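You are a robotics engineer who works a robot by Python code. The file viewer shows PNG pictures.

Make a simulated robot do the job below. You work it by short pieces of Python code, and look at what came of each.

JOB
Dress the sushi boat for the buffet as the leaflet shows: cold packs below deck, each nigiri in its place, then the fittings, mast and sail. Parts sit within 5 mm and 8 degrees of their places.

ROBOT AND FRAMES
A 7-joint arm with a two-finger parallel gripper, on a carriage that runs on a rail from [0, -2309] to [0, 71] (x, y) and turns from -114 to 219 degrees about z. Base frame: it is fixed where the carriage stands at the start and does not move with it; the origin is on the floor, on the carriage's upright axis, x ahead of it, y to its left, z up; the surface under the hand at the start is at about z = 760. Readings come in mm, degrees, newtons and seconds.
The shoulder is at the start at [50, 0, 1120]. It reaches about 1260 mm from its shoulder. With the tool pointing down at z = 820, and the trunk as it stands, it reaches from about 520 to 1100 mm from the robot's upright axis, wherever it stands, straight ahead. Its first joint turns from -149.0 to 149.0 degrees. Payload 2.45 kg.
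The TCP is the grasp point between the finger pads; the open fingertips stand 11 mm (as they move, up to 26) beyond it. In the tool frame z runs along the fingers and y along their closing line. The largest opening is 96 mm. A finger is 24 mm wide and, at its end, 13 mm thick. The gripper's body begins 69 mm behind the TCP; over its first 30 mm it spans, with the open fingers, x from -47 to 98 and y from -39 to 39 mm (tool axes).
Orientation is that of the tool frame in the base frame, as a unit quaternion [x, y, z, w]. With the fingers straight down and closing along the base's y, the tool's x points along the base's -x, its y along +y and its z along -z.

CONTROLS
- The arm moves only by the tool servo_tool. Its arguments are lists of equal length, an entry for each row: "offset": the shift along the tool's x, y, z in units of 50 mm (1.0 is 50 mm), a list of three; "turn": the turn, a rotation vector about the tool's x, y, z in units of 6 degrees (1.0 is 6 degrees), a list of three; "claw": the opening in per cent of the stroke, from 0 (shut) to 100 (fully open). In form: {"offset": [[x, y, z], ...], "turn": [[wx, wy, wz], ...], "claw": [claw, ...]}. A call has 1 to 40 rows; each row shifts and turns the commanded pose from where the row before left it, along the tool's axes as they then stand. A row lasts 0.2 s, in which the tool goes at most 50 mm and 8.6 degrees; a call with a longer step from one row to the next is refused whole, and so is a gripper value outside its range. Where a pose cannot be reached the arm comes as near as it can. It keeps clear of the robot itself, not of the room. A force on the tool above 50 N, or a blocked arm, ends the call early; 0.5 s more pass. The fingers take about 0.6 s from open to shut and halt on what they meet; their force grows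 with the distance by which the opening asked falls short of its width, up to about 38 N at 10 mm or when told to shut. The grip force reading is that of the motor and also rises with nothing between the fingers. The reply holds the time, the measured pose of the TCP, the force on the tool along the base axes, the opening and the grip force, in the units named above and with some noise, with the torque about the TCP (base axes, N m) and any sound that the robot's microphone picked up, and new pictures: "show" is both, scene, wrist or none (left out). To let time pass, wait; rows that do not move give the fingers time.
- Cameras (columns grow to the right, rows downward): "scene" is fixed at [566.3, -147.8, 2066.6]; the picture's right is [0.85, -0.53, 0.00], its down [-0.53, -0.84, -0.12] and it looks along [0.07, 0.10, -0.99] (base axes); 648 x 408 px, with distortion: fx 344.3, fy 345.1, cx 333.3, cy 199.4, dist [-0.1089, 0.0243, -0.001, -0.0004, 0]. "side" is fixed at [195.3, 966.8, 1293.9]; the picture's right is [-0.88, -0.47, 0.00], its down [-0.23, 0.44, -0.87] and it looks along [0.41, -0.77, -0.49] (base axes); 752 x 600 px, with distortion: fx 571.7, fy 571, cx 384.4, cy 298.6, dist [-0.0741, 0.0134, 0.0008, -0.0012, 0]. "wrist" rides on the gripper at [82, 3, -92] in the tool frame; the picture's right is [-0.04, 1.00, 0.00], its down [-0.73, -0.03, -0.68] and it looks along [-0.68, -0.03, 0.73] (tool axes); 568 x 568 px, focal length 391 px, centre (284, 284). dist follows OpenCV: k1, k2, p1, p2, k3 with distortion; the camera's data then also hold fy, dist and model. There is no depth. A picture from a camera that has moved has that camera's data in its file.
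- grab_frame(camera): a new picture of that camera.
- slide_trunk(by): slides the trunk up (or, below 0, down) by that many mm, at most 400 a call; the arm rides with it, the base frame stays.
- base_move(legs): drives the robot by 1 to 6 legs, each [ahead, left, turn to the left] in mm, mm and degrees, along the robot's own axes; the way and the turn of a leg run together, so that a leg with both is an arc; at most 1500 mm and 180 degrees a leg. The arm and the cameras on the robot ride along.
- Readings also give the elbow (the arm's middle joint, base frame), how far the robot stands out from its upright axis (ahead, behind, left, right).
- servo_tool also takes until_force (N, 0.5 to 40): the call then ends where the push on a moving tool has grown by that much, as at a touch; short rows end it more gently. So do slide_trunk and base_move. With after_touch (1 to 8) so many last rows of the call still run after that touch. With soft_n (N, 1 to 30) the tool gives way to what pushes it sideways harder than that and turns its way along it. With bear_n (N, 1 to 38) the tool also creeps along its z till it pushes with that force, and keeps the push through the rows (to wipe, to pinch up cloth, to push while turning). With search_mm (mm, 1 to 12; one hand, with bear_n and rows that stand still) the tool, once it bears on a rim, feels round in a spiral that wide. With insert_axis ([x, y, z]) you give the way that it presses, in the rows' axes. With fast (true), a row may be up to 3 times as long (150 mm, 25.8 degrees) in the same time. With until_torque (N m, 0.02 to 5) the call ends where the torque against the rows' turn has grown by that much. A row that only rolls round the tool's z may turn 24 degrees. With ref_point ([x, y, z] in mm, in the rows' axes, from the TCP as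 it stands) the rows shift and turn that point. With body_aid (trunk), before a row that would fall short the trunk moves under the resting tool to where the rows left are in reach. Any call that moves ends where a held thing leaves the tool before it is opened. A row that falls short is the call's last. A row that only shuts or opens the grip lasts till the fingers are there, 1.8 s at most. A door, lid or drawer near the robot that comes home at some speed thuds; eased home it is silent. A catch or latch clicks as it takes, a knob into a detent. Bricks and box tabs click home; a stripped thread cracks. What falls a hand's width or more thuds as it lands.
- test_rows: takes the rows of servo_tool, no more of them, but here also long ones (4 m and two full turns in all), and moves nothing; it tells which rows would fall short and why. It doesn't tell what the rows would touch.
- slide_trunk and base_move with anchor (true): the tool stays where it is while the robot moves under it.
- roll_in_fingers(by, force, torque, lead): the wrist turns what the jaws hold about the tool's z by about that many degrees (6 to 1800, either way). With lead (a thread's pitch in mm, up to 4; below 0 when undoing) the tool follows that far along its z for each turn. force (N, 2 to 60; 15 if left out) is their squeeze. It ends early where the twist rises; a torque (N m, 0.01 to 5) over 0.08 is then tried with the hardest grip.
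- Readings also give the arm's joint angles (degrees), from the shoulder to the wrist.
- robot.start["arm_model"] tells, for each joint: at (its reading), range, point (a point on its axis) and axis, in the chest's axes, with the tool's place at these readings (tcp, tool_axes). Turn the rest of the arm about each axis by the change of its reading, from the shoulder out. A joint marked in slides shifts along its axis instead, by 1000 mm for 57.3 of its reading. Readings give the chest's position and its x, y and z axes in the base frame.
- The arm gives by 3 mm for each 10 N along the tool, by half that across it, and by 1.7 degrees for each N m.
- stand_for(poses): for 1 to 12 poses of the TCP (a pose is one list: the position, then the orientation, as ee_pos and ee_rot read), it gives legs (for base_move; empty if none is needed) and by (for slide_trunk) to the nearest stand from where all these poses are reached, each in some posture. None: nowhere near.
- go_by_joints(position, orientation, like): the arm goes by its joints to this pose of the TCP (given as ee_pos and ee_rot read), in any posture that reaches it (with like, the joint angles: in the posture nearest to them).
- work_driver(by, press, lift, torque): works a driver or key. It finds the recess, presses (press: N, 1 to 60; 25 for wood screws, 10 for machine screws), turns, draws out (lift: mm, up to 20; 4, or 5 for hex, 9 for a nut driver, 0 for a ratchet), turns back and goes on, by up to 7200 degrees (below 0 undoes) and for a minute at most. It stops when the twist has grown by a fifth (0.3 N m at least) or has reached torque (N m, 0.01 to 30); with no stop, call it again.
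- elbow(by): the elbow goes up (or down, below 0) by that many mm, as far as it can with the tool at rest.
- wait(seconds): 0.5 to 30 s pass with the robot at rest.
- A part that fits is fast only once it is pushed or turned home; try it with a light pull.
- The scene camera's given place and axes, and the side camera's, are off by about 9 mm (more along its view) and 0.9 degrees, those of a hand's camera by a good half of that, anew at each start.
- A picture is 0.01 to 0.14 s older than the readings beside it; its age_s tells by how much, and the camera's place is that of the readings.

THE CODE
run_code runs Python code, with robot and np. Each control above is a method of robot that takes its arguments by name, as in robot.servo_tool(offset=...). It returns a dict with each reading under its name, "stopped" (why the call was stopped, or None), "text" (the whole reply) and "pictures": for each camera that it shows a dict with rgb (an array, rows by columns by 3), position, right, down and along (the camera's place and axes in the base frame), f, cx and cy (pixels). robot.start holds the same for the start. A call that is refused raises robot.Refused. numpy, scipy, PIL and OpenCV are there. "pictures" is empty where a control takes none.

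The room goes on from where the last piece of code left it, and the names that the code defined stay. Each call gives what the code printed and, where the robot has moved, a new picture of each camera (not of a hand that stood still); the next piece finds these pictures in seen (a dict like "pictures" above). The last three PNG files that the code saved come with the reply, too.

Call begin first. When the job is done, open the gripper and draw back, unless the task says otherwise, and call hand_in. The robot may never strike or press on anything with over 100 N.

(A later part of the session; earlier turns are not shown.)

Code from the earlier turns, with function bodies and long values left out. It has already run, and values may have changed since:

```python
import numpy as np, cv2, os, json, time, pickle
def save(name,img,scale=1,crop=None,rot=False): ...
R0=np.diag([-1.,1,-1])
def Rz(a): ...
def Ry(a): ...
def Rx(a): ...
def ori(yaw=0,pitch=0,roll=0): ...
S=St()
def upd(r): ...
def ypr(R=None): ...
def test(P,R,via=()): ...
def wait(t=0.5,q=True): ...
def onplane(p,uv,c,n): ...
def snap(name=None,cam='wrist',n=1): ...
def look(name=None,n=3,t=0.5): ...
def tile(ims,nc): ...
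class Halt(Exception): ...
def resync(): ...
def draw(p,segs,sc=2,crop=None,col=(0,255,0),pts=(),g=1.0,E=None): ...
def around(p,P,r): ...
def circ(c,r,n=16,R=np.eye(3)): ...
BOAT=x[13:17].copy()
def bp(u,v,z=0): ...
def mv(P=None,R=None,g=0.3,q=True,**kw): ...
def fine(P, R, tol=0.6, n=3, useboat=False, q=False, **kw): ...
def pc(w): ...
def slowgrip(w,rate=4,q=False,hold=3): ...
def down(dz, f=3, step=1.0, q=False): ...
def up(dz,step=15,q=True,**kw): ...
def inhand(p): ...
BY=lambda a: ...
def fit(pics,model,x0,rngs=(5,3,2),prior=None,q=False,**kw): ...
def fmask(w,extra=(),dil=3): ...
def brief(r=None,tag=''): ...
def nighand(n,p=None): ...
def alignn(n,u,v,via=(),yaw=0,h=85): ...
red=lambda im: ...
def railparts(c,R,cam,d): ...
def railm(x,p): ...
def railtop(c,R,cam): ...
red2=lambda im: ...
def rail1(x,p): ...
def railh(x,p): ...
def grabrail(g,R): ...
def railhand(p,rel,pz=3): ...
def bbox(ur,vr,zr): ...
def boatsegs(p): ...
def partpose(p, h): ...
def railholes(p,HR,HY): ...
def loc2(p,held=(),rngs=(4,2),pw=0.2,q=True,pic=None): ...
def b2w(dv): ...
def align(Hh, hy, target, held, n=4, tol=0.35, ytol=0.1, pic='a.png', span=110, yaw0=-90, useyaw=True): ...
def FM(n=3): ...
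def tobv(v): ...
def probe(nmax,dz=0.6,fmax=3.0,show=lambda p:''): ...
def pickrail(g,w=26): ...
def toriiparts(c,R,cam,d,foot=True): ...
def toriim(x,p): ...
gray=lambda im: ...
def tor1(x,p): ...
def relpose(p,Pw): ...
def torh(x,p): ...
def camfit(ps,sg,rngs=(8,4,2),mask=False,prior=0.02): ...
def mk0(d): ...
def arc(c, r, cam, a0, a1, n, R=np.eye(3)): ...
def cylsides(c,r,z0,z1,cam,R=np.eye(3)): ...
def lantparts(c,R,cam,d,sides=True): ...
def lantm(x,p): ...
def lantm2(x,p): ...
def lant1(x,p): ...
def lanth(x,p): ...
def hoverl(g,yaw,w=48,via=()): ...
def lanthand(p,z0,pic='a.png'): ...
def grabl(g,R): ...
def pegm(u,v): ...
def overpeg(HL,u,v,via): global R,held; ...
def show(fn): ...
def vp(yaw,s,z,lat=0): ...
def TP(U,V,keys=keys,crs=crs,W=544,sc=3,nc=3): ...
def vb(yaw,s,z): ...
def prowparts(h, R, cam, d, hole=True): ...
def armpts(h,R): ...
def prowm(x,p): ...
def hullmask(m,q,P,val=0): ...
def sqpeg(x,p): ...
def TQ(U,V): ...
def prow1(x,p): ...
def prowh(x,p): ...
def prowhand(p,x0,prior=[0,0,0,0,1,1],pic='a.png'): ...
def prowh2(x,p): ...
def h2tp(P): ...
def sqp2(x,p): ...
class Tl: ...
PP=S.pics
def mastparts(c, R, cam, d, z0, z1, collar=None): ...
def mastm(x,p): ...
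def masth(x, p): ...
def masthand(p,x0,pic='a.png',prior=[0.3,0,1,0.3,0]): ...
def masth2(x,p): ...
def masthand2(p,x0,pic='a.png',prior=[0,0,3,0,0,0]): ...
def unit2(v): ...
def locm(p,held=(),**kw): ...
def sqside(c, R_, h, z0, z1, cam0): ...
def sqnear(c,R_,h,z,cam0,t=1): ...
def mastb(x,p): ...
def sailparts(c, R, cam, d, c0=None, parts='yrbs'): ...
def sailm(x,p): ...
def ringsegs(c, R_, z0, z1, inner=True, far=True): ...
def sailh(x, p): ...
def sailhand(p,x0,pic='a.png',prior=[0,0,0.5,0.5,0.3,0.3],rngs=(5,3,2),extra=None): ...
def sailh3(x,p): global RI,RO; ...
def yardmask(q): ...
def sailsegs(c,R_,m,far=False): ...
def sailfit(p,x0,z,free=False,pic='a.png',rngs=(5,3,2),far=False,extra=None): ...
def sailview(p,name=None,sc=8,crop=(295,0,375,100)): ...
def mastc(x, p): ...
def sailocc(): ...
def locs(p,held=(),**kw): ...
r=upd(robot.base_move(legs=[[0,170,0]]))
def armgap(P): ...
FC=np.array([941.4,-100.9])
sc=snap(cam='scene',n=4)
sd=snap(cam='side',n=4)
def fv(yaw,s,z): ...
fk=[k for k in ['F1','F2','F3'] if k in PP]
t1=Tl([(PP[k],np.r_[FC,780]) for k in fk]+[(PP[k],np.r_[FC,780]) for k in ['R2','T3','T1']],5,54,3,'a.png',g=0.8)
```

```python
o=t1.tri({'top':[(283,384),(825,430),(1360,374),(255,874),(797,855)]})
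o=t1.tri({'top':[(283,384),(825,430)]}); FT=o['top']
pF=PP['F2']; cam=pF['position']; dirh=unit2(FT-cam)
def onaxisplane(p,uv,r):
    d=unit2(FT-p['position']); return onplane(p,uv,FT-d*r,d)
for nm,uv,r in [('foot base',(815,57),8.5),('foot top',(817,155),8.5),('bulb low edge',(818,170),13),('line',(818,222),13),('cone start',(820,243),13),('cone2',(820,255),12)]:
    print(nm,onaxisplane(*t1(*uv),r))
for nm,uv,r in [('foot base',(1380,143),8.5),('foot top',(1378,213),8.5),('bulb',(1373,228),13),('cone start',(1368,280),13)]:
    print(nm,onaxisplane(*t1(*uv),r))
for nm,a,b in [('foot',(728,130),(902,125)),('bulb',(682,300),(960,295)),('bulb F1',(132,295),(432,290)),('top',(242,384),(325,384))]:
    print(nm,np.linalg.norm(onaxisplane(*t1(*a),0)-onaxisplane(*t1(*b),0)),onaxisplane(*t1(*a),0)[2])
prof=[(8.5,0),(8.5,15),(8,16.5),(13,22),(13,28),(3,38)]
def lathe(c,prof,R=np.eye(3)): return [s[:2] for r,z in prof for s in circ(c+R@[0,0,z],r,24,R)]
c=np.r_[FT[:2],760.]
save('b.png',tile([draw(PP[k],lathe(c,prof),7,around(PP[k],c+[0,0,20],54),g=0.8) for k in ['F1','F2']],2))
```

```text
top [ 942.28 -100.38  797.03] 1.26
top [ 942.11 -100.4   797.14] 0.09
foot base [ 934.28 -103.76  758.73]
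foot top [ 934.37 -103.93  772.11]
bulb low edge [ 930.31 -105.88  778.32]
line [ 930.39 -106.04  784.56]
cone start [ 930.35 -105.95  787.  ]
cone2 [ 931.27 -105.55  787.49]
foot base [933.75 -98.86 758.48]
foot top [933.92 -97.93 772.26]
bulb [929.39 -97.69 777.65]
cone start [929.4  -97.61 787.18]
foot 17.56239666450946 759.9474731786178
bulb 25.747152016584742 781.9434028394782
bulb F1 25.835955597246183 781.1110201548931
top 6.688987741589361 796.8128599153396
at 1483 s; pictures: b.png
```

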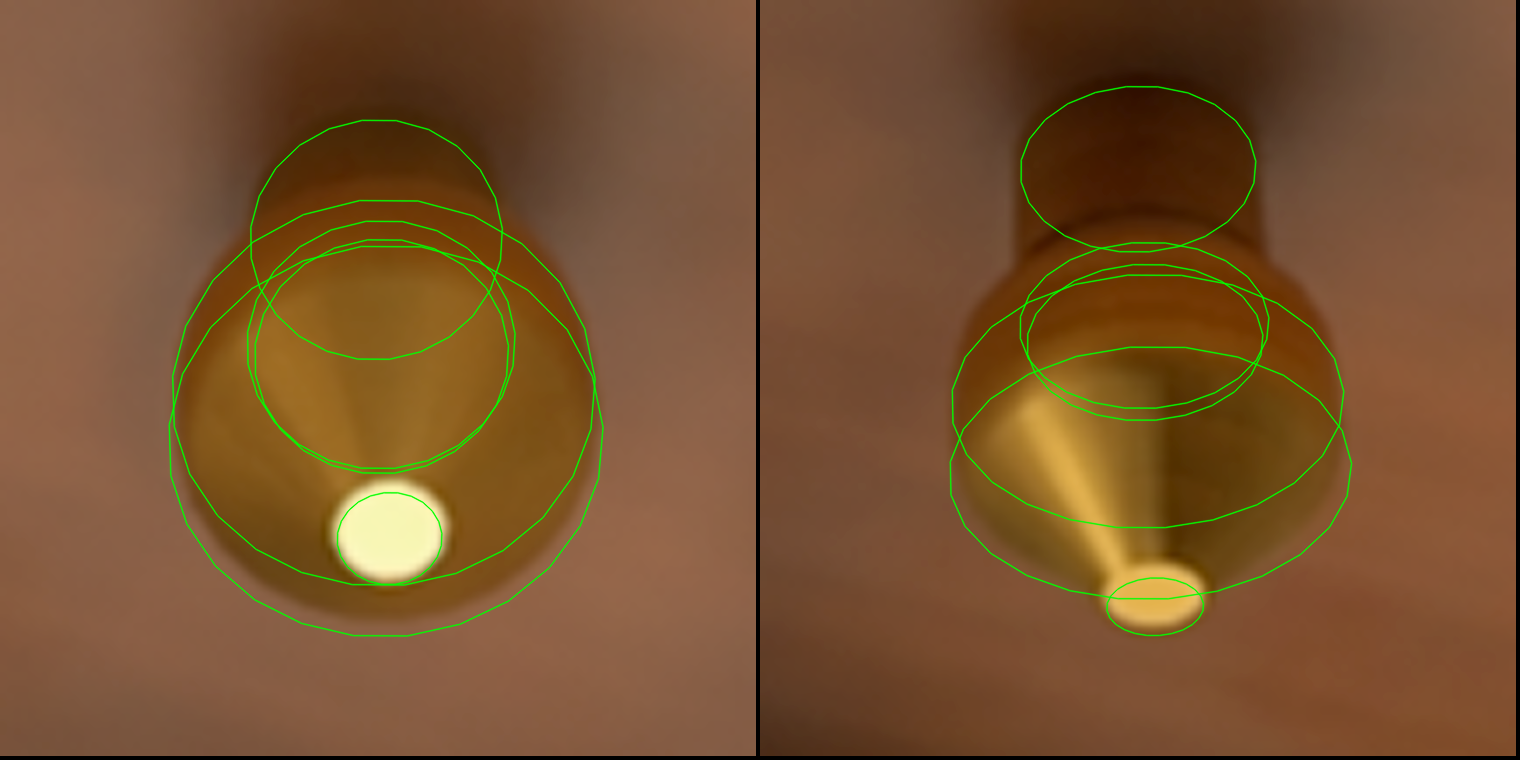

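```python
def sphsil(c,r,cam,a0,a1,n):
    d=c-cam; L=np.linalg.norm(d); d=d/L; s=np.cross([0,0,1],d); s/=np.linalg.norm(s); u=np.cross(d,s)
    cc=c-d*r*r/L; rr=r*np.sqrt(1-r*r/L/L); A=np.radians(np.linspace(a0,a1,n+1)); P=[cc+rr*(s*np.cos(a)+u*np.sin(a)) for a in A]
    return [(P[i],P[i+1]) for i in range(n)]
def narc(c,r,cam,a0,a1,n,R_):
    d=R_.T@(cam-c); b=np.arctan2(d[1],d[0]); A=b+np.radians(np.linspace(a0,a1,n+1)); k=1/np.cos((A[1]-A[0])/2)**.5
    P=[c+R_@[k*r*np.cos(a),k*r*np.sin(a),0] for a in A]; return [(P[i],P[i+1]) for i in range(n)]
def finparts(c,R_,cam,d,bulb=True):
    rf,zs,rs,zt,rt=d
    sg=narc(c,rf,cam,-80,80,8,R_)+narc(c+R_@[0,0,zt],rt,cam,0,360,10,R_)
    if bulb: sg+=sphsil(c+R_@[0,0,zs],rs,cam,-35,15,3)+sphsil(c+R_@[0,0,zs],rs,cam,165,215,3)
    return sg
def gold(im):
    im=im.astype(np.float32); return im[...,1]*1.0-im[...,2]*1.6+0.0*im[...,0]
def finm(x,p): return finparts(np.array([x[0],x[1],x[2]]),np.eye(3),p['position'],x[3:])
for k in ['F1','F2']: PP[k]['mask']=fmask(96)
x=fit([PP['F1'],PP['F2']],finm,[942.1,-100.4,759.5,8.8,22.3,12.9,37.6,3.3],rngs=(4,3,2),minG=1.5,ds=1.2,trim=0.15,prior=[0,0,1,0,0,0,0,0])
FD=x[3:].copy(); FX=x[:3].copy()
ims=[draw(PP[k],finm(x,PP[k]),5,around(PP[k],FX+[0,0,20],54),g=0.8,E=E) for k,E in zip(['F1','F2'],S.Es)]
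R=ori(25); G=FX+[0,0,36.5]
mv(G+[0,0,35],R,via=[(S.cp+[0,0,20],R)],step=12,claw=pc(44)); p=fine(G+[0,0,22],R,n=2,step=6,tol=0.7)
def finh(x,p): return finparts(np.array(x[:3]),Ry(x[3])@Rx(x[4]),p['position'],FD,bulb=S.bulb)
def finhand(p,x0,z=None,tilt=True,sc=5,rngs=(5,3,2)):
    q=inhand(p); q['mask']=fmask(p['w'],dil=0); z=x0[2] if z is None else z
    def mod(y,p): return finh(np.r_[y[0],y[1],z,(y[2:4] if tilt else [0,0])],p)
    y=fit([q],mod,[x0[0],x0[1],x0[3],x0[4]] if tilt else x0[:2],rngs=rngs,minG=1.5,ds=1.0,trim=0.15)
    x=np.r_[y[0],y[1],z,(y[2:4] if tilt else [0,0])]
    S.im=draw(q,finh(x,q),sc,around(q,x[:3]+[0,0,20],54 if z<-45 else 70),g=0.8,E=S.Es[0]); return x
S.bulb=True; r0=relpose(p,FX); print(r0); x=finhand(p,np.r_[r0,0,0],tilt=False); ims.append(S.im); save('a.png',tile(ims,3))
```

```text
fit [ 942.1  -100.36  759.05    9.01   22.89   13.07   38.06    3.14] n [54, 54] med 0.13 rms 0.28
fine err [ 0.99  0.02 -0.29] [ 0.23  0.28 -0.  ] tries 2
[ -0.75   0.07 -58.21]
fit [-1.    0.08] n [56] med 0.12 rms 0.33
at 1489 s; pictures: scene, wrist, side, a.png
```

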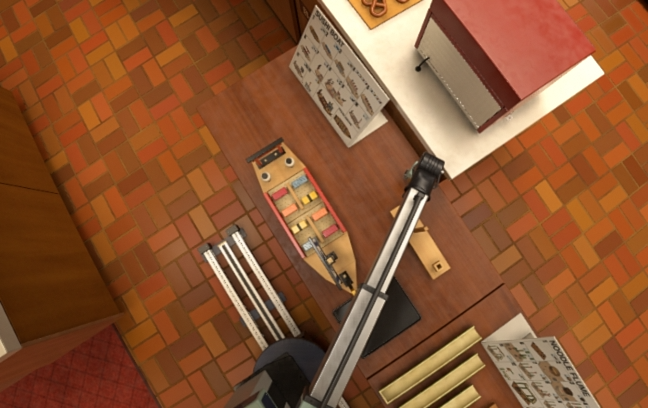

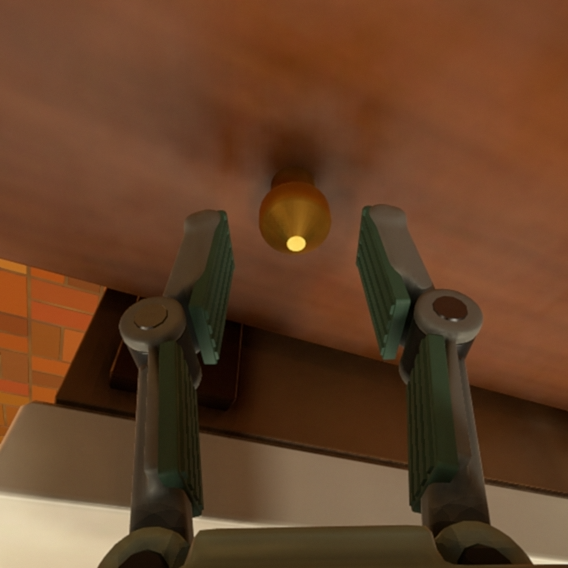

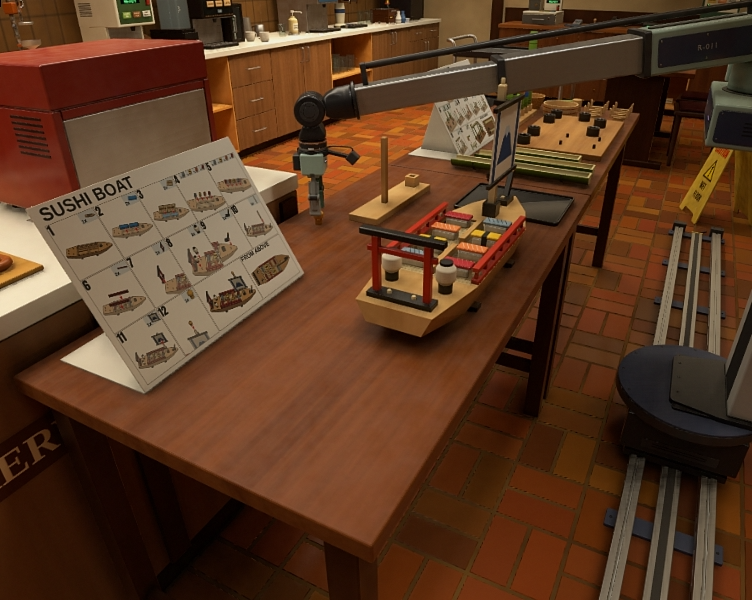

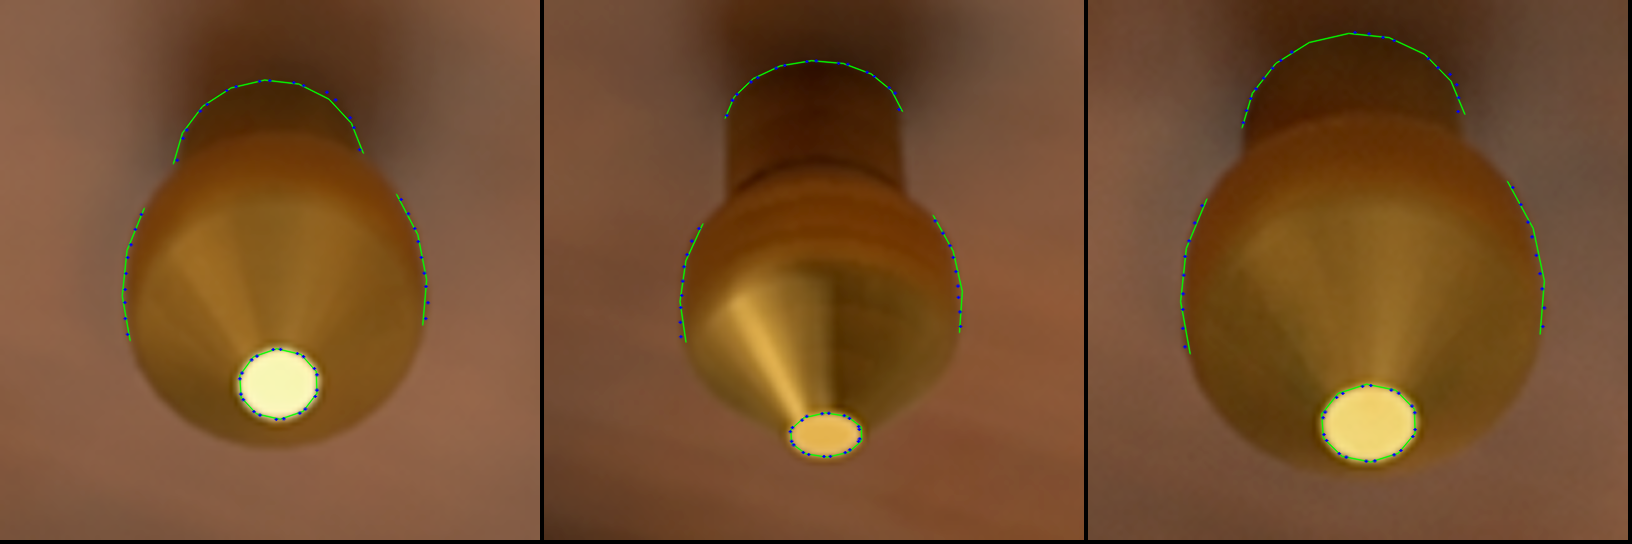

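```python
mv(S.cp+Rz(25)@[x[0],x[1]+0.25,0],S.cR,g=0,chk=False); down(21.5,f=3,step=2.5)
for i in range(6):
    pa=look('FG0',n=3); r0=relpose(pa,FX); x=finhand(pa,np.r_[r0,0,0],tilt=False); print(r0)
    if abs(x[1]+0.25)<0.4 and abs(x[0])<2.5: break
    mv(S.cp+Rz(25)@[0.5*x[0]*(abs(x[0])>1.5),0.7*(x[1]+0.25),0],S.cR,g=0,chk=False)
ims=[S.im]
slowgrip(31,rate=4,hold=1,q=True); r=slowgrip(17,rate=1.0); pb=look('FG1',n=4); FZ=(r0[2]+relpose(pb,FX)[2])/2; S.bulb=False
x=finhand(pb,x,FZ); ims.append(S.im)
if not 22<r['grip_width']<28: raise Halt('grip?')
up(8,step=2); up(60,step=10); pc_=look('FG2',n=5); x=finhand(pc_,x,FZ); ims.append(S.im); print(x); brief(); save('a.png',tile([cv2.resize(i,None,fx=0.8,fy=0.8) for i in ims],3))
```

```text
t 1491.8 pos [941.7, -101.3, 795.0] ypr [24.96 -0.29  0.3 ] F [0.6, 0.5, 0.0] M [0.0, -0.01, 0.0] w 43.4 gf 0.1 stop 
fit [-0.71 -0.08] n [48] med 0.61 rms 0.69
[  1.1    0.56 -35.16]
 t 1497.6 pos [941.6, -101.5, 794.8] ypr [24.96  0.11 -0.02] F [0.3, 0.4, 0.3] M [0.01, 0.01, -0.03] w 25.4 gf 21.9 stop 
    > mean force: [-0.01, -0.11, 0.1]
fit [ 0.08 -0.22 -0.37  0.12] n [28] med 0.3 rms 0.32
fit [ 0.34 -0.27 -0.69  0.04] n [44] med 0.18 rms 0.26
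[  0.34  -0.27 -35.88  -0.69   0.04]
 t 1501.7 pos [943.2, -100.7, 863.8] ypr [24.96  0.11 -0.02] F [-0.6, 0.2, -0.8] M [0.01, -0.02, 0.02] w 25.4 gf 22.3 stop 
    > mean force: [-0.34, -0.17, -0.25]
at 1502 s; pictures: scene, wrist, side, a.png
```

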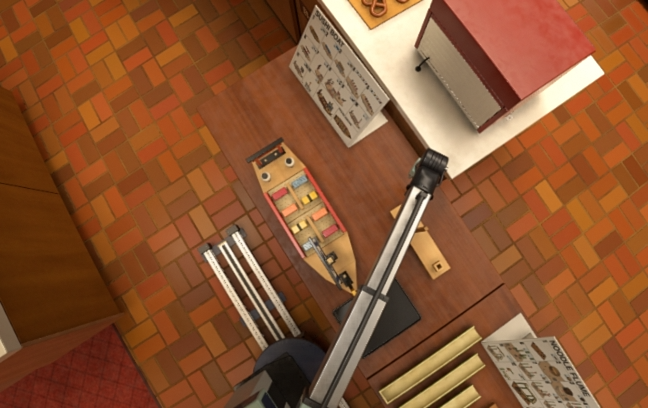

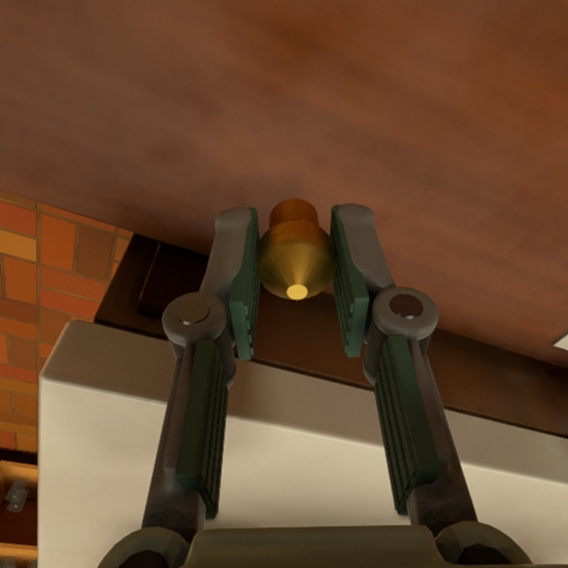

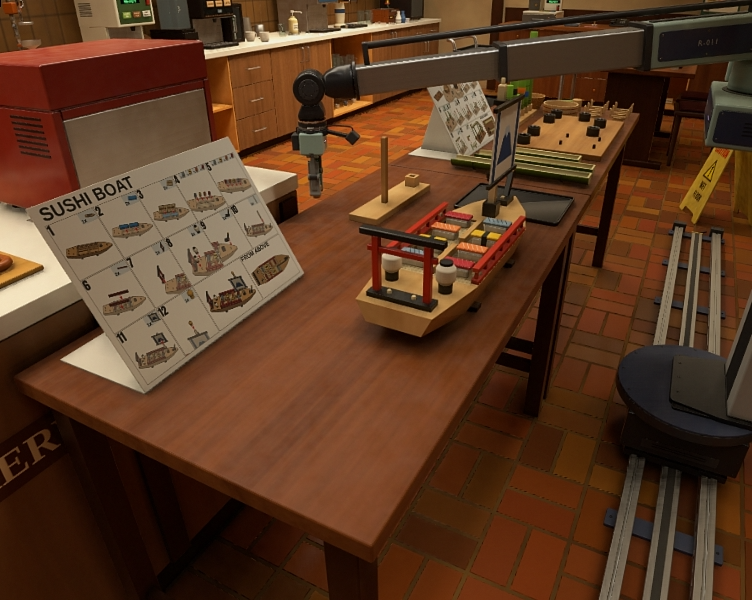

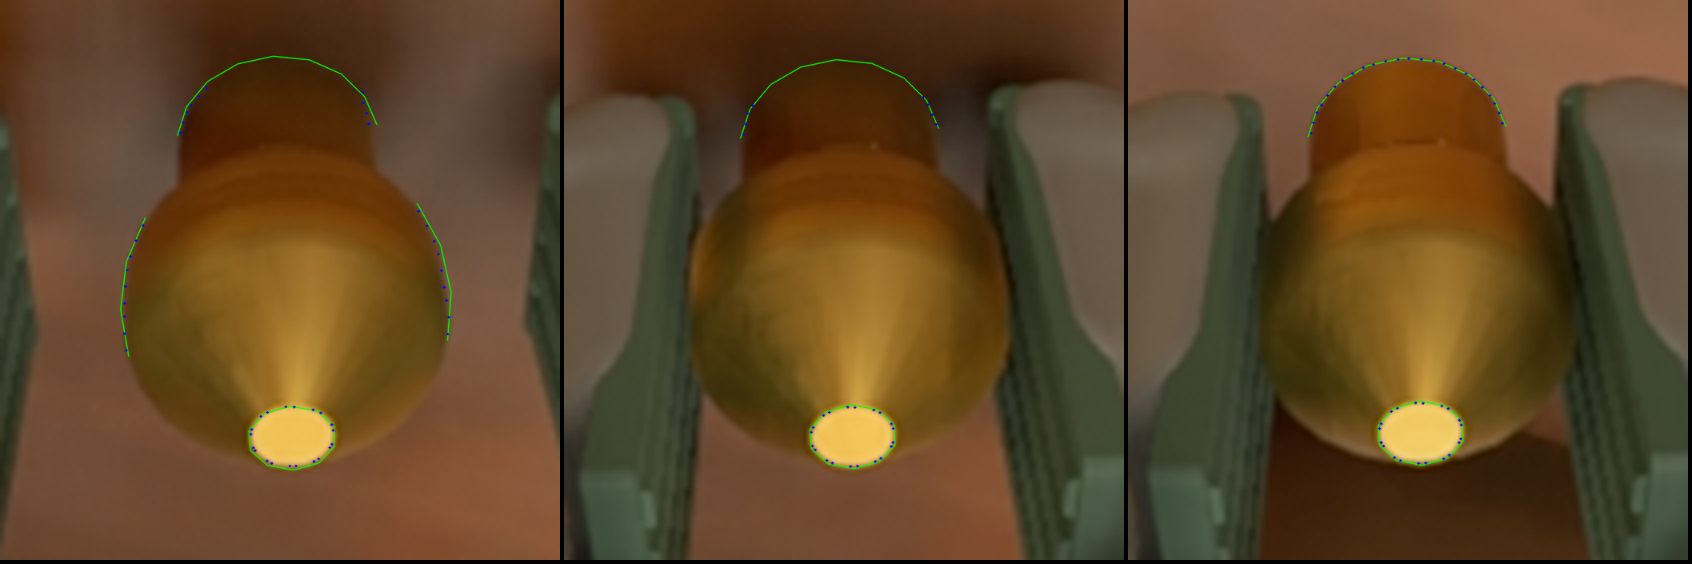

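```python
def finz(p,x0,bulb):
    q=inhand(p); q['mask']=fmask(p['w'],dil=0); S.bulb=bulb
    return fit([q],lambda y,p: finh(np.r_[y,0,0],p),x0[:3],rngs=(4,2),minG=1.5,ds=1.0,trim=0.15)
print('hover',relpose(p,FX)); finz(p,relpose(p,FX),True)
finz(pa,[0,0,-36.5],True); finz(pb,[0,0,-36.5],False); xz=finz(pc_,[0,0,-36.5],False)
mv([943,-105,1178],ori(25),step=20)
HF=np.array([xz[0],xz[1],xz[2]]); R=BY(90)
held=[h2tp([HF+[a,b,c] for a in(-14,14) for b in(-14,14) for c in(10,39)]),h2tp([HF+[a,b,c] for a in(-10,10) for b in(-10,10) for c in(-1,12)])]
t=bp(184.9,-3.7,308)-R@R0.T@HF; print(t)
mv(t,R,via=[(np.array([640,-165,1180.]),R)],step=20)
p=look('FI0',n=5); q=locs(p,held,q=False,pic='a.png',rngs=(6,3,2)); print(partpose(q,HF)); brief()
xz2=finz(p,xz,False)
def masttop(c,R_,cam0):
    return sqside(c,R_,7,-22,-1,cam0)+sqnear(c,R_,7,0,cam0)
c=bp(184.9,-3.65,271.7); c0=Rz(-BOAT[2])@(q['position']-c)
sg=masttop(c,Rz(BOAT[2]),c0)+[s[:2] for s in circ(c+[0,0,15.1],3.2,12)]+[s[:2] for s in circ(c+[0,0,3],4,12)]
save('b.png',tile([draw(q,[],6,(234,100,354,310),g=0.8),draw(q,sg,6,(234,100,354,310),g=0.8)],2))
```

```text
hover [ -0.75   0.07 -58.21]
fit [ -1.15   0.08 -57.98] n [56] med 0.14 rms 0.32
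fit [  0.7   -0.09 -36.82] n [48] med 0.18 rms 0.37
fit [  0.65  -0.25 -36.76] n [28] med 0.2 rms 0.24
fit [  0.95  -0.26 -37.02] n [44] med 0.09 rms 0.17
[ 532.76 -171.9  1174.09]
loc d [-0.26 -0.31  0.79 -0.1   0.13  0.05] n 88 med 0.05
[185.59  -3.21 307.4 ]
 t 1511.8 pos [533.5, -172.3, 1172.2] ypr [89.27 -0.08 -0.08] F [-0.3, 0.2, 1.5] M [-0.02, -0.03, 0.0] w 25.4 gf 22.3 stop 
    > mean force: [0.19, 0.0, -0.36]
fit [  1.11  -0.22 -37.15] n [41] med 0.34 rms 0.55
at 1512 s; pictures: scene, wrist, side, a.png, b.png
```

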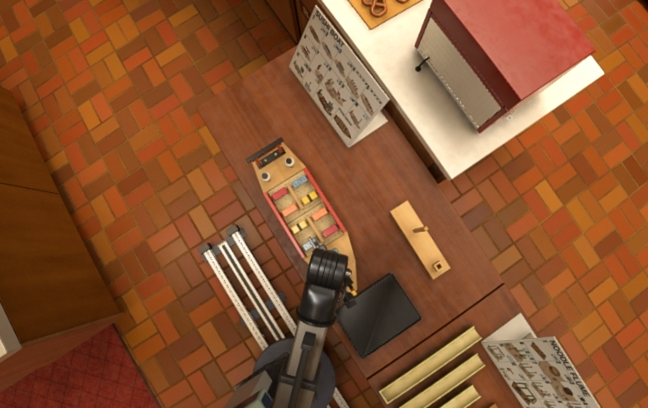

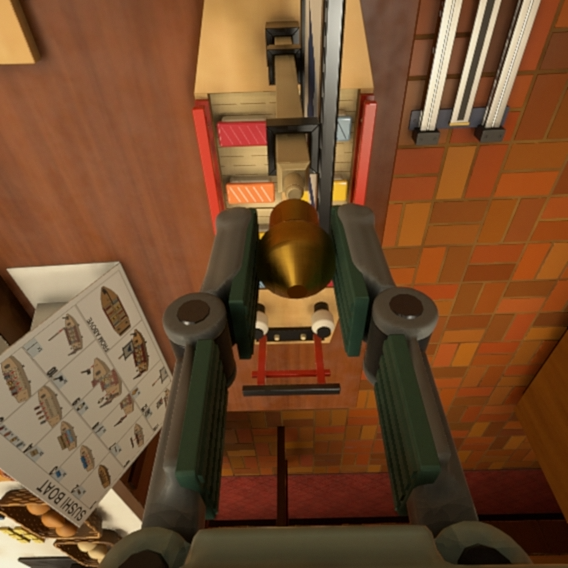

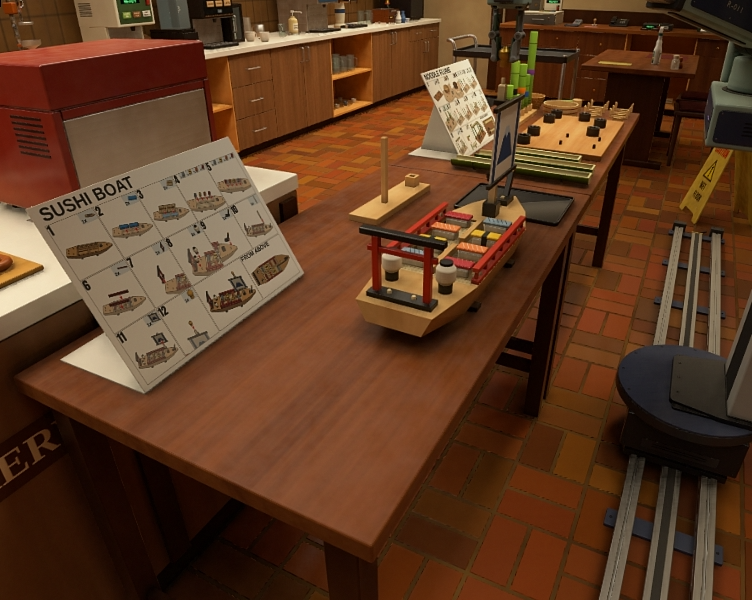

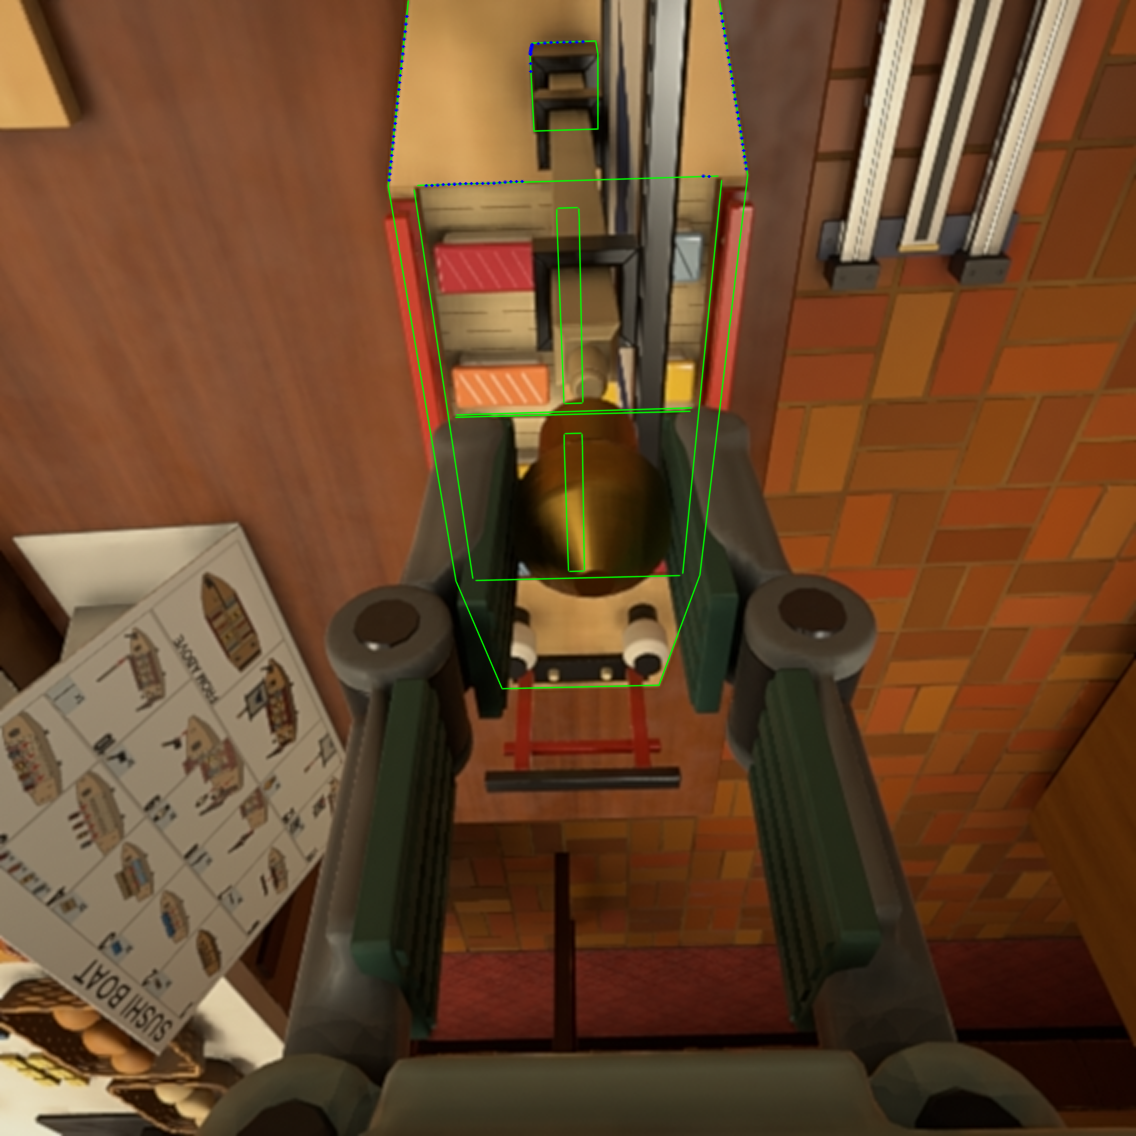

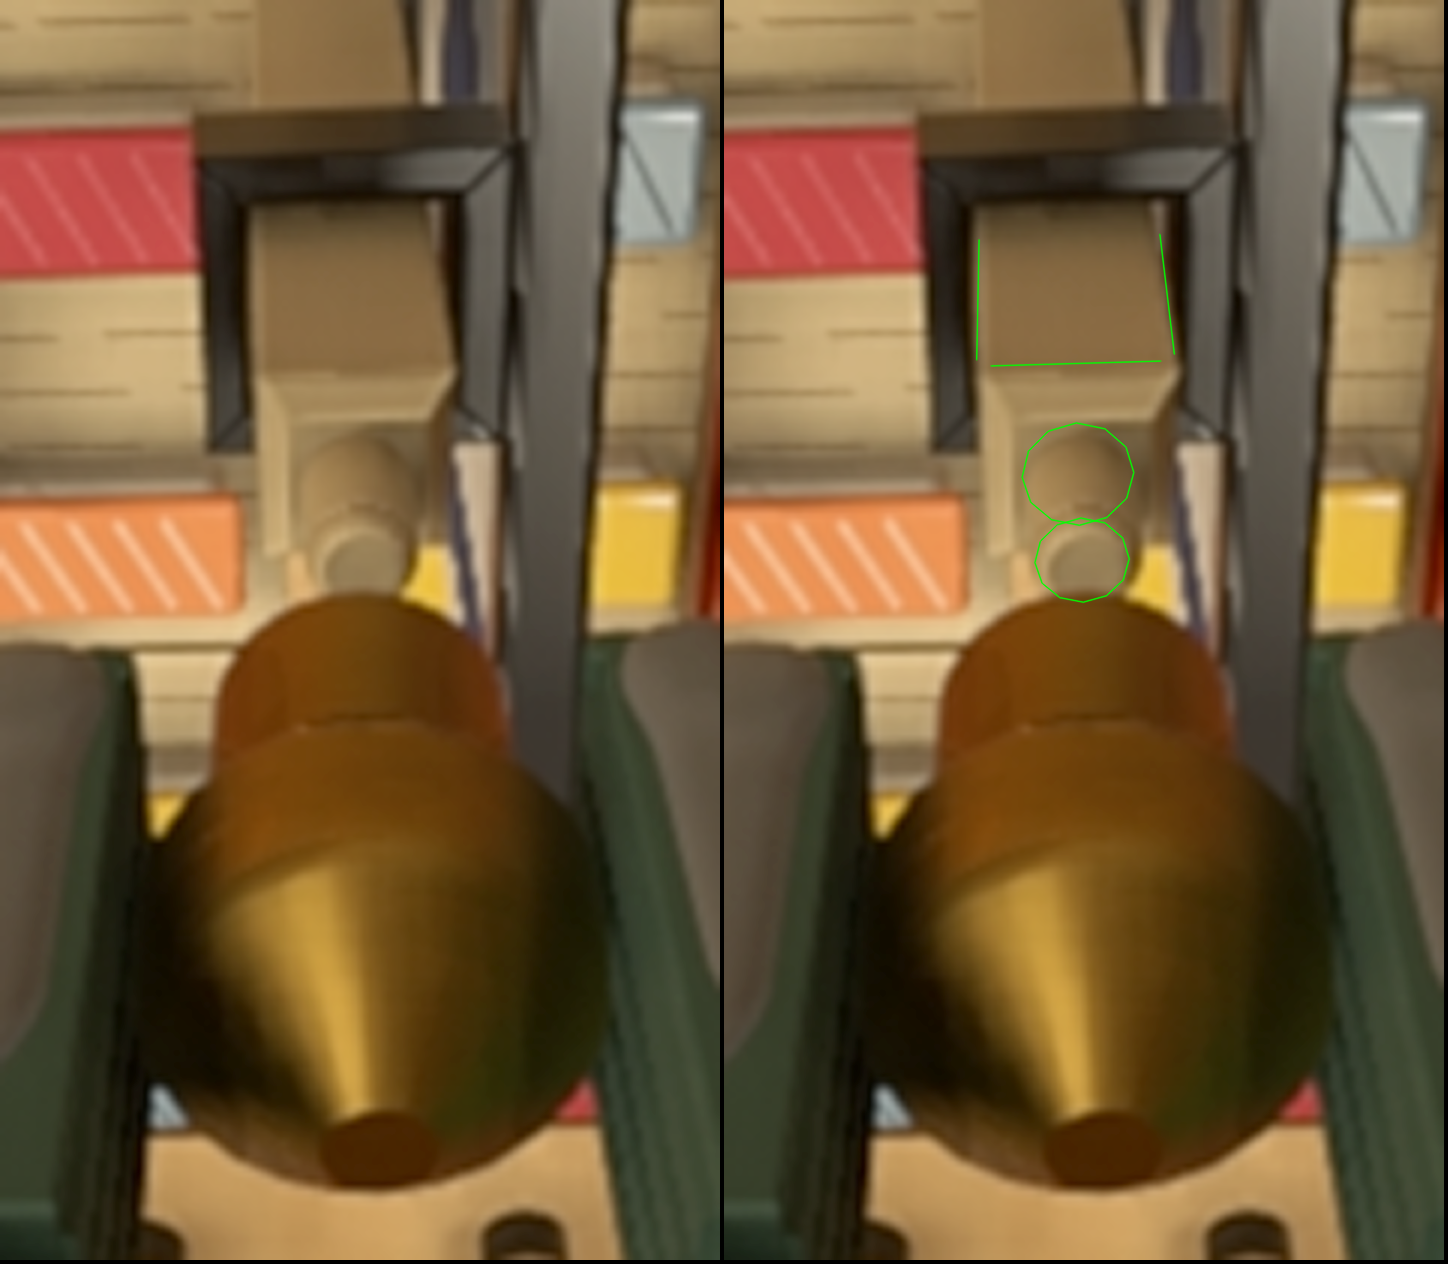

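```python
HF=np.array([0.9,-0.25,-36.9])
def finview(n=3,zs=272.3,sc=6):
    p=look(n=n); q=locs(p,held); f=partpose(q,HF); c0=Rz(-BOAT[2])@(q['position']-bp(185,-3,272))
    m=fmask(p['w'],dil=0); hullmask(m,q,[q['T']+q['TR']@R0.T@(HF+[r*np.cos(a),r*np.sin(a),z]) for r,z in((9.5,-0.3),(13.5,20),(13.5,26)) for a in np.arange(16)*np.pi/8]); q['mask']=m
    mod=lambda x,p: masttop(bp(x[0],x[1],zs),Rz(BOAT[2]),c0)
    x=fit([q],mod,S.mt,rngs=(4,2),minG=1.5,ds=1,trim=0.1,q=True); S.mt=x
    S.im=draw(q,mod(x,q),sc,(244,120,344,250),g=0.8,E=S.Es[0]); print('foot',f,'mast',x,'diff',f[:2]-x,'n',len(S.Es[0]),'tilt',ypr(q['TR'])[1:]); return q,f,x
S.mt=np.array([184.3,-3.85]); q,f,m_=finview(); ims=[S.im]
mv(S.cp+b2w(np.r_[0.8*(m_-f[:2]),292-f[2]]),S.cR,g=0,step=4,chk=False)
for i in range(6):
    q,f,m_=finview(); e=f[:2]-m_-[0,0.15]
    if np.abs(e).max()<0.4: break
    mv(S.cp-b2w(np.r_[0.7*e,0]),S.cR,g=0,chk=False)
ims.append(S.im); save('a.png',tile(ims,2))
```

```text
foot [185.64  -3.21 307.53] mast [184.4   -3.62] diff [1.24 0.41] n 53 tilt [-0.11 -0.09]
foot [184.72  -2.75 292.28] mast [184.65  -3.28] diff [0.06 0.54] n 52 tilt [-0.07 -0.01]
at 1514 s; pictures: scene, wrist, side, a.png
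```

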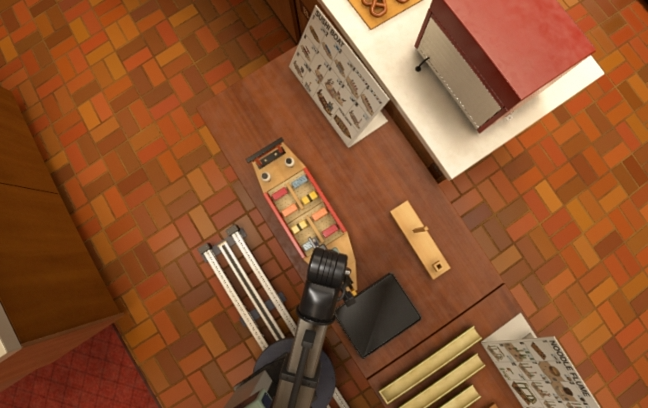

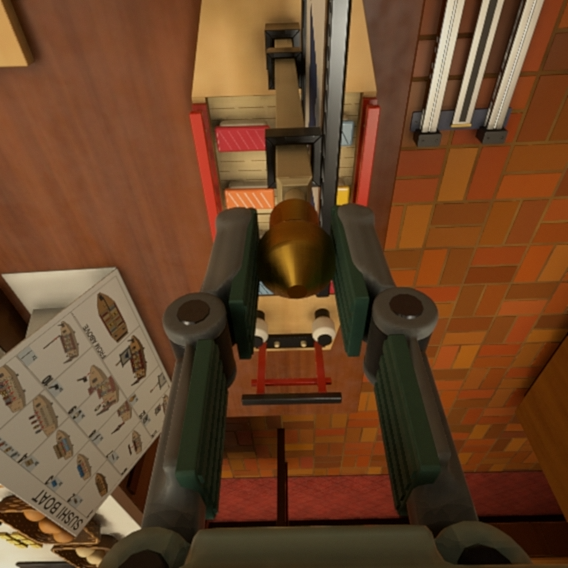

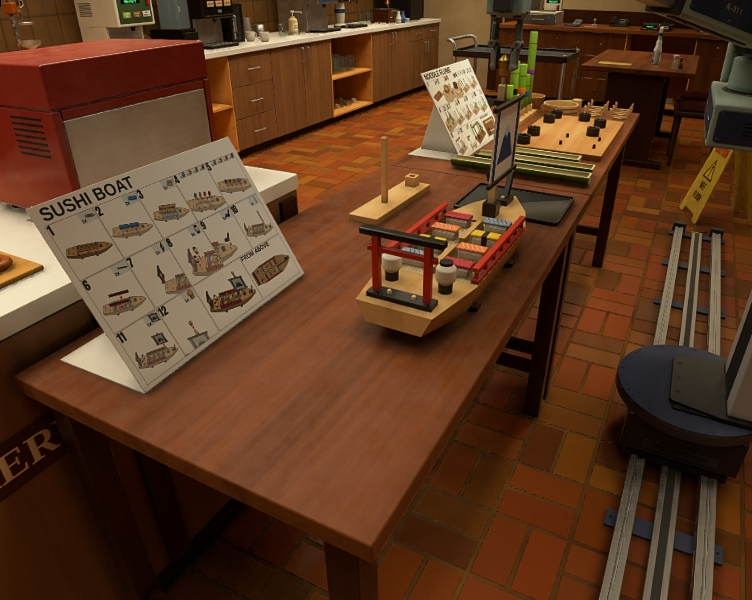

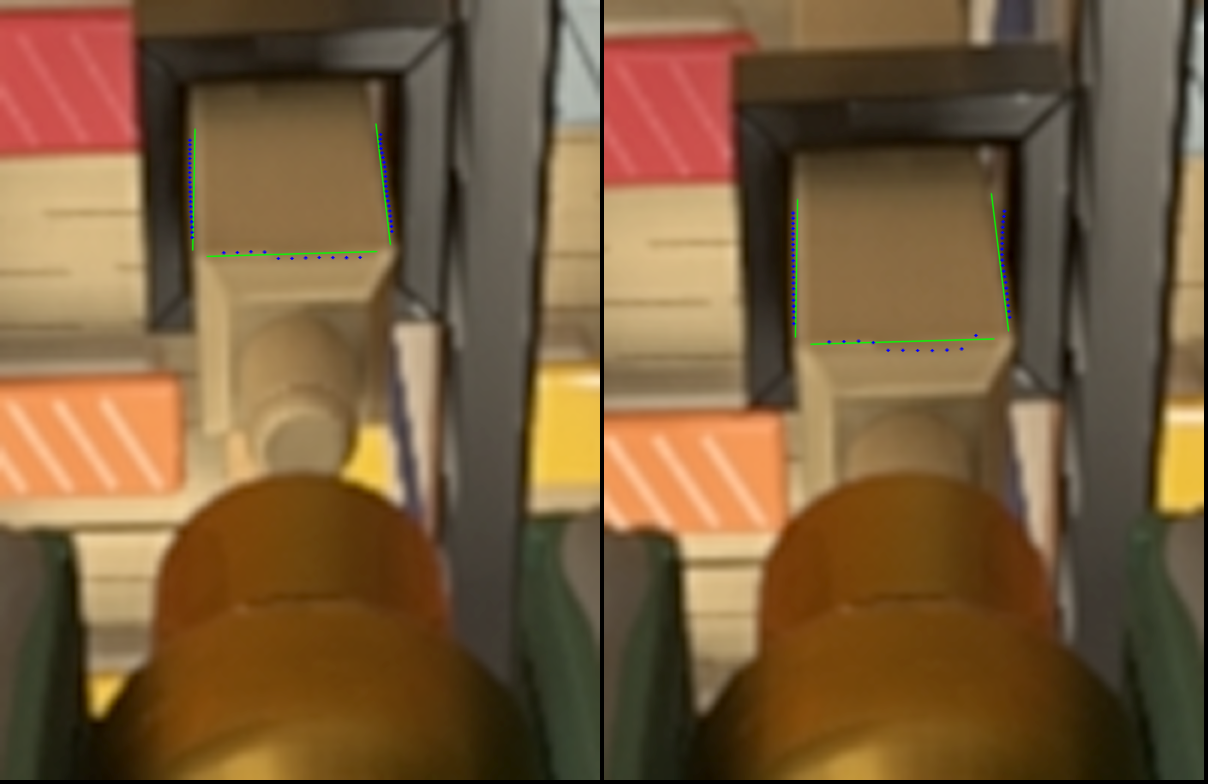

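```python
F0,M0=FM(); mv(S.cp+b2w(np.array([0,-0.35,0])),S.cR,g=0,chk=False)
for i in range(16):
    mv(S.cp+[0,0,-0.7],S.cR,g=0,chk=False); F,M=FM(2); print(i,'F',tobv(F-F0),end=' '); q,f,m_=finview(n=2)
    if np.linalg.norm(F-F0)>1.8 or f[2]<281.5: break
    e=f[:2]-m_
    if f[2]>288 and np.abs(e).max()>0.8: mv(S.cp-b2w(np.r_[0.6*e,0]),S.cR,g=0,chk=False)
save('a.png',S.im)
```

```text
0 F [ 0.37 -0.12 -0.03] foot [185.44  -3.83 291.22] mast [184.88  -3.83] diff [0.56 0.  ] n 48 tilt [-0.1  -0.12]
1 F [ 0.09 -0.31  0.21] foot [185.01  -4.41 291.18] mast [184.75  -3.63] diff [ 0.25 -0.78] n 53 tilt [-0.09 -0.08]
2 F [-0.02 -0.51  0.24] foot [185.15  -4.14 290.23] mast [185.03  -3.37] diff [ 0.13 -0.76] n 49 tilt [-0.06 -0.02]
3 F [ 0.33 -0.3   0.29] foot [184.2   -4.01 290.19] mast [184.83  -3.76] diff [-0.63 -0.25] n 50 tilt [-0.09 -0.1 ]
4 F [-0.   -0.45  0.07] foot [184.88  -4.42 289.  ] mast [185.05  -3.75] diff [-0.17 -0.67] n 47 tilt [-0.07 -0.11]
5 F [-0.04 -0.25  0.02] foot [184.81  -4.45 287.86] mast [185.04  -3.78] diff [-0.23 -0.66] n 48 tilt [-0.09 -0.12]
6 F [ 0.39 -0.62  0.16] foot [184.81  -4.45 287.86] mast [184.61  -3.8 ] diff [ 0.2  -0.65] n 53 tilt [-0.09 -0.12]
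7 F [ 0.07 -0.22  0.04] foot [184.27  -3.97 286.22] mast [185.02  -3.7 ] diff [-0.75 -0.27] n 47 tilt [-0.1 -0.1]
8 F [ 0.19 -0.26  0.3 ] foot [184.27  -3.94 286.23] mast [185.05  -3.68] diff [-0.77 -0.26] n 47 tilt [-0.1 -0.1]
9 F [ 0.11 -0.19  0.08] foot [184.29  -3.97 285.33] mast [184.94  -3.72] diff [-0.64 -0.24] n 47 tilt [-0.09 -0.11]
10 F [ 0.06 -0.14  0.13] foot [184.3   -3.83 284.36] mast [184.9   -3.61] diff [-0.6  -0.23] n 46 tilt [-0.1  -0.08]
11 F [ 0.1  -0.48  0.09] foot [184.29  -3.83 284.37] mast [184.89  -3.62] diff [-0.6  -0.21] n 48 tilt [-0.1  -0.08]
12 F [ 0.42 -0.49  0.18] foot [184.    -4.66 283.32] mast [184.94  -4.05] diff [-0.94 -0.61] n 48 tilt [-0.05 -0.08]
13 F [ 0.23 -0.23  0.27] foot [183.65  -4.6  282.19] mast [184.63  -4.  ] diff [-0.98 -0.6 ] n 50 tilt [-0.13 -0.07]
14 F [ 0.23 -0.52  0.17] foot [183.67  -4.59 282.2 ] mast [184.64  -3.99] diff [-0.98 -0.59] n 48 tilt [-0.12 -0.07]
15 F [ 0.52 -0.25  0.07] foot [183.76  -4.51 281.25] mast [184.55  -3.94] diff [-0.79 -0.57] n 49 tilt [-0.1  -0.06]
at 1547 s; pictures: scene, wrist, side, a.png
```

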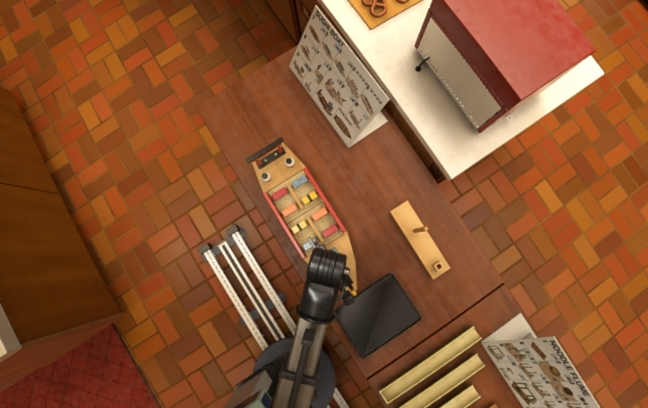

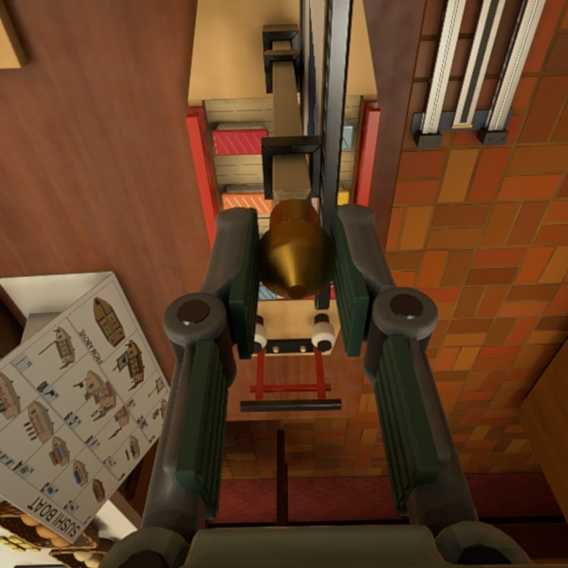

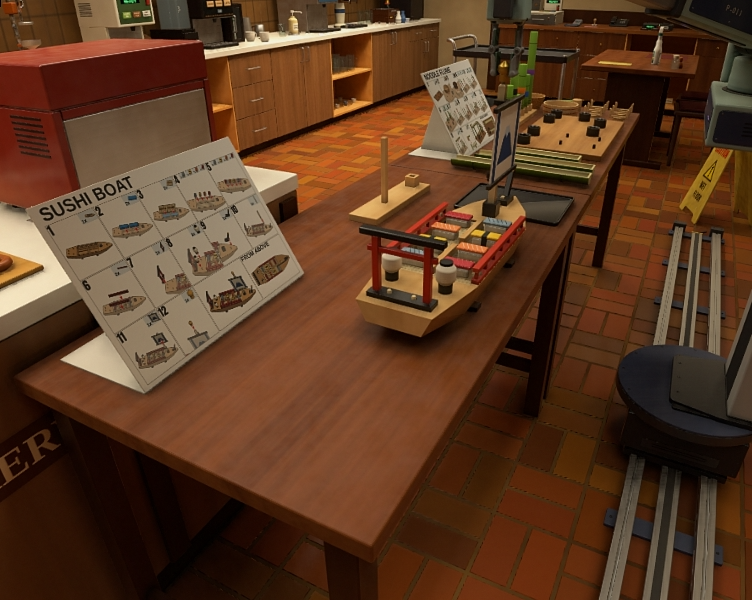

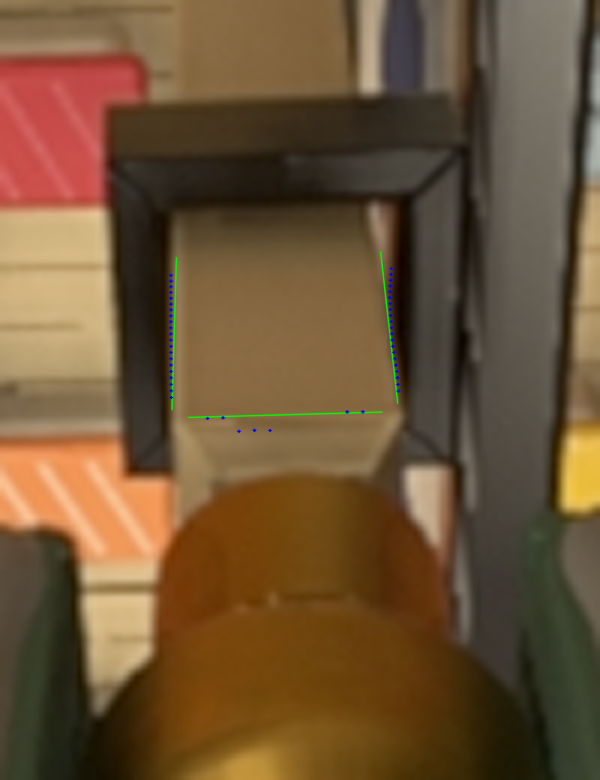

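```python
mv(S.cp+b2w(np.array([1.2,1.5,0])),S.cR,g=0,chk=False); q,f,m_=finview(n=2)
r=down(f[2]-277,f=2,step=0.7); q,f,m_=finview(n=2); F0,M0=FM()
for i in range(10):
    mv(S.cp+b2w(np.array([np.clip(0.4*(185-f[0]),-.5,.5),0.9,0])),S.cR,g=0,chk=False); F,M=FM(2); print(i,'F',tobv(F-F0),end=' '); S.mt=S.mt+[0,0.7]; q,f,m_=finview(n=2)
    if np.linalg.norm((F-F0)[:2])>1.0 or m_[1]>3.0: break
save('a.png',S.im)
```

```text
foot [185.78  -3.52 280.93] mast [185.86  -3.4 ] diff [-0.09 -0.12] n 51 tilt [-0.09 -0.1 ]
 t 1550.0 pos [533.4, -172.8, 1141.9] ypr [89.19 -0.    0.  ] F [0.5, -0.6, -0.2] M [0.02, 0.02, 0.0] w 25.4 gf 22.5 stop 
foot [186.32  -3.25 276.31] mast [188.14  -3.17] diff [-1.81 -0.09] n 43 tilt [-0.04 -0.14]
0 F [-0.23  0.02  0.13] foot [185.36  -2.57 276.36] mast [189.94  -2.66] diff [-4.59  0.09] n 41 tilt [-0.07 -0.1 ]
1 F [-0.17  0.21  0.1 ] foot [185.    -1.04 276.2 ] mast [190.7   -1.37] diff [-5.7   0.33] n 40 tilt [-0.08 -0.08]
2 F [0.02 0.02 0.06] foot [185.29  -0.25 277.04] mast [191.2   -0.59] diff [-5.91  0.34] n 39 tilt [-0.11 -0.1 ]
3 F [ 0.23 -0.3   0.14] foot [185.13   0.92 276.49] mast [190.66   0.26] diff [-5.53  0.66] n 38 tilt [-0.11 -0.04]
4 F [-0.09  0.38 -0.06] foot [185.73   1.46 277.2 ] mast [192.09   0.72] diff [-6.37  0.74] n 38 tilt [-0.09 -0.11]
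5 F [-0.02  0.06  0.17] foot [185.11   3.3  277.23] mast [-11.66 -29.08] diff [196.77  32.38] n 17 tilt [-0.04 -0.09]
6 F [ 0.05  0.04 -0.17] foot [185.12   3.3  277.29] mast [-15.54 -27.52] diff [200.66  30.83] n 31 tilt [-0.04 -0.09]
7 F [-0.17  0.17 -0.05] foot [185.33   4.08 277.06] mast [-13.51 -26.63] diff [198.84  30.72] n 32 tilt [-0.09 -0.1 ]
8 F [-0.15  0.09  0.02] foot [184.57   4.64 277.09] mast [-14.33 -26.46] diff [198.89  31.1 ] n 33 tilt [-0.08 -0.1 ]
9 F [-0.07 -0.18  0.17] foot [185.28   5.8  276.79] mast [-12.67 -25.64] diff [197.95  31.44] n 32 tilt [-0.1  -0.16]
at 1572 s; pictures: scene, wrist, side, a.png
```

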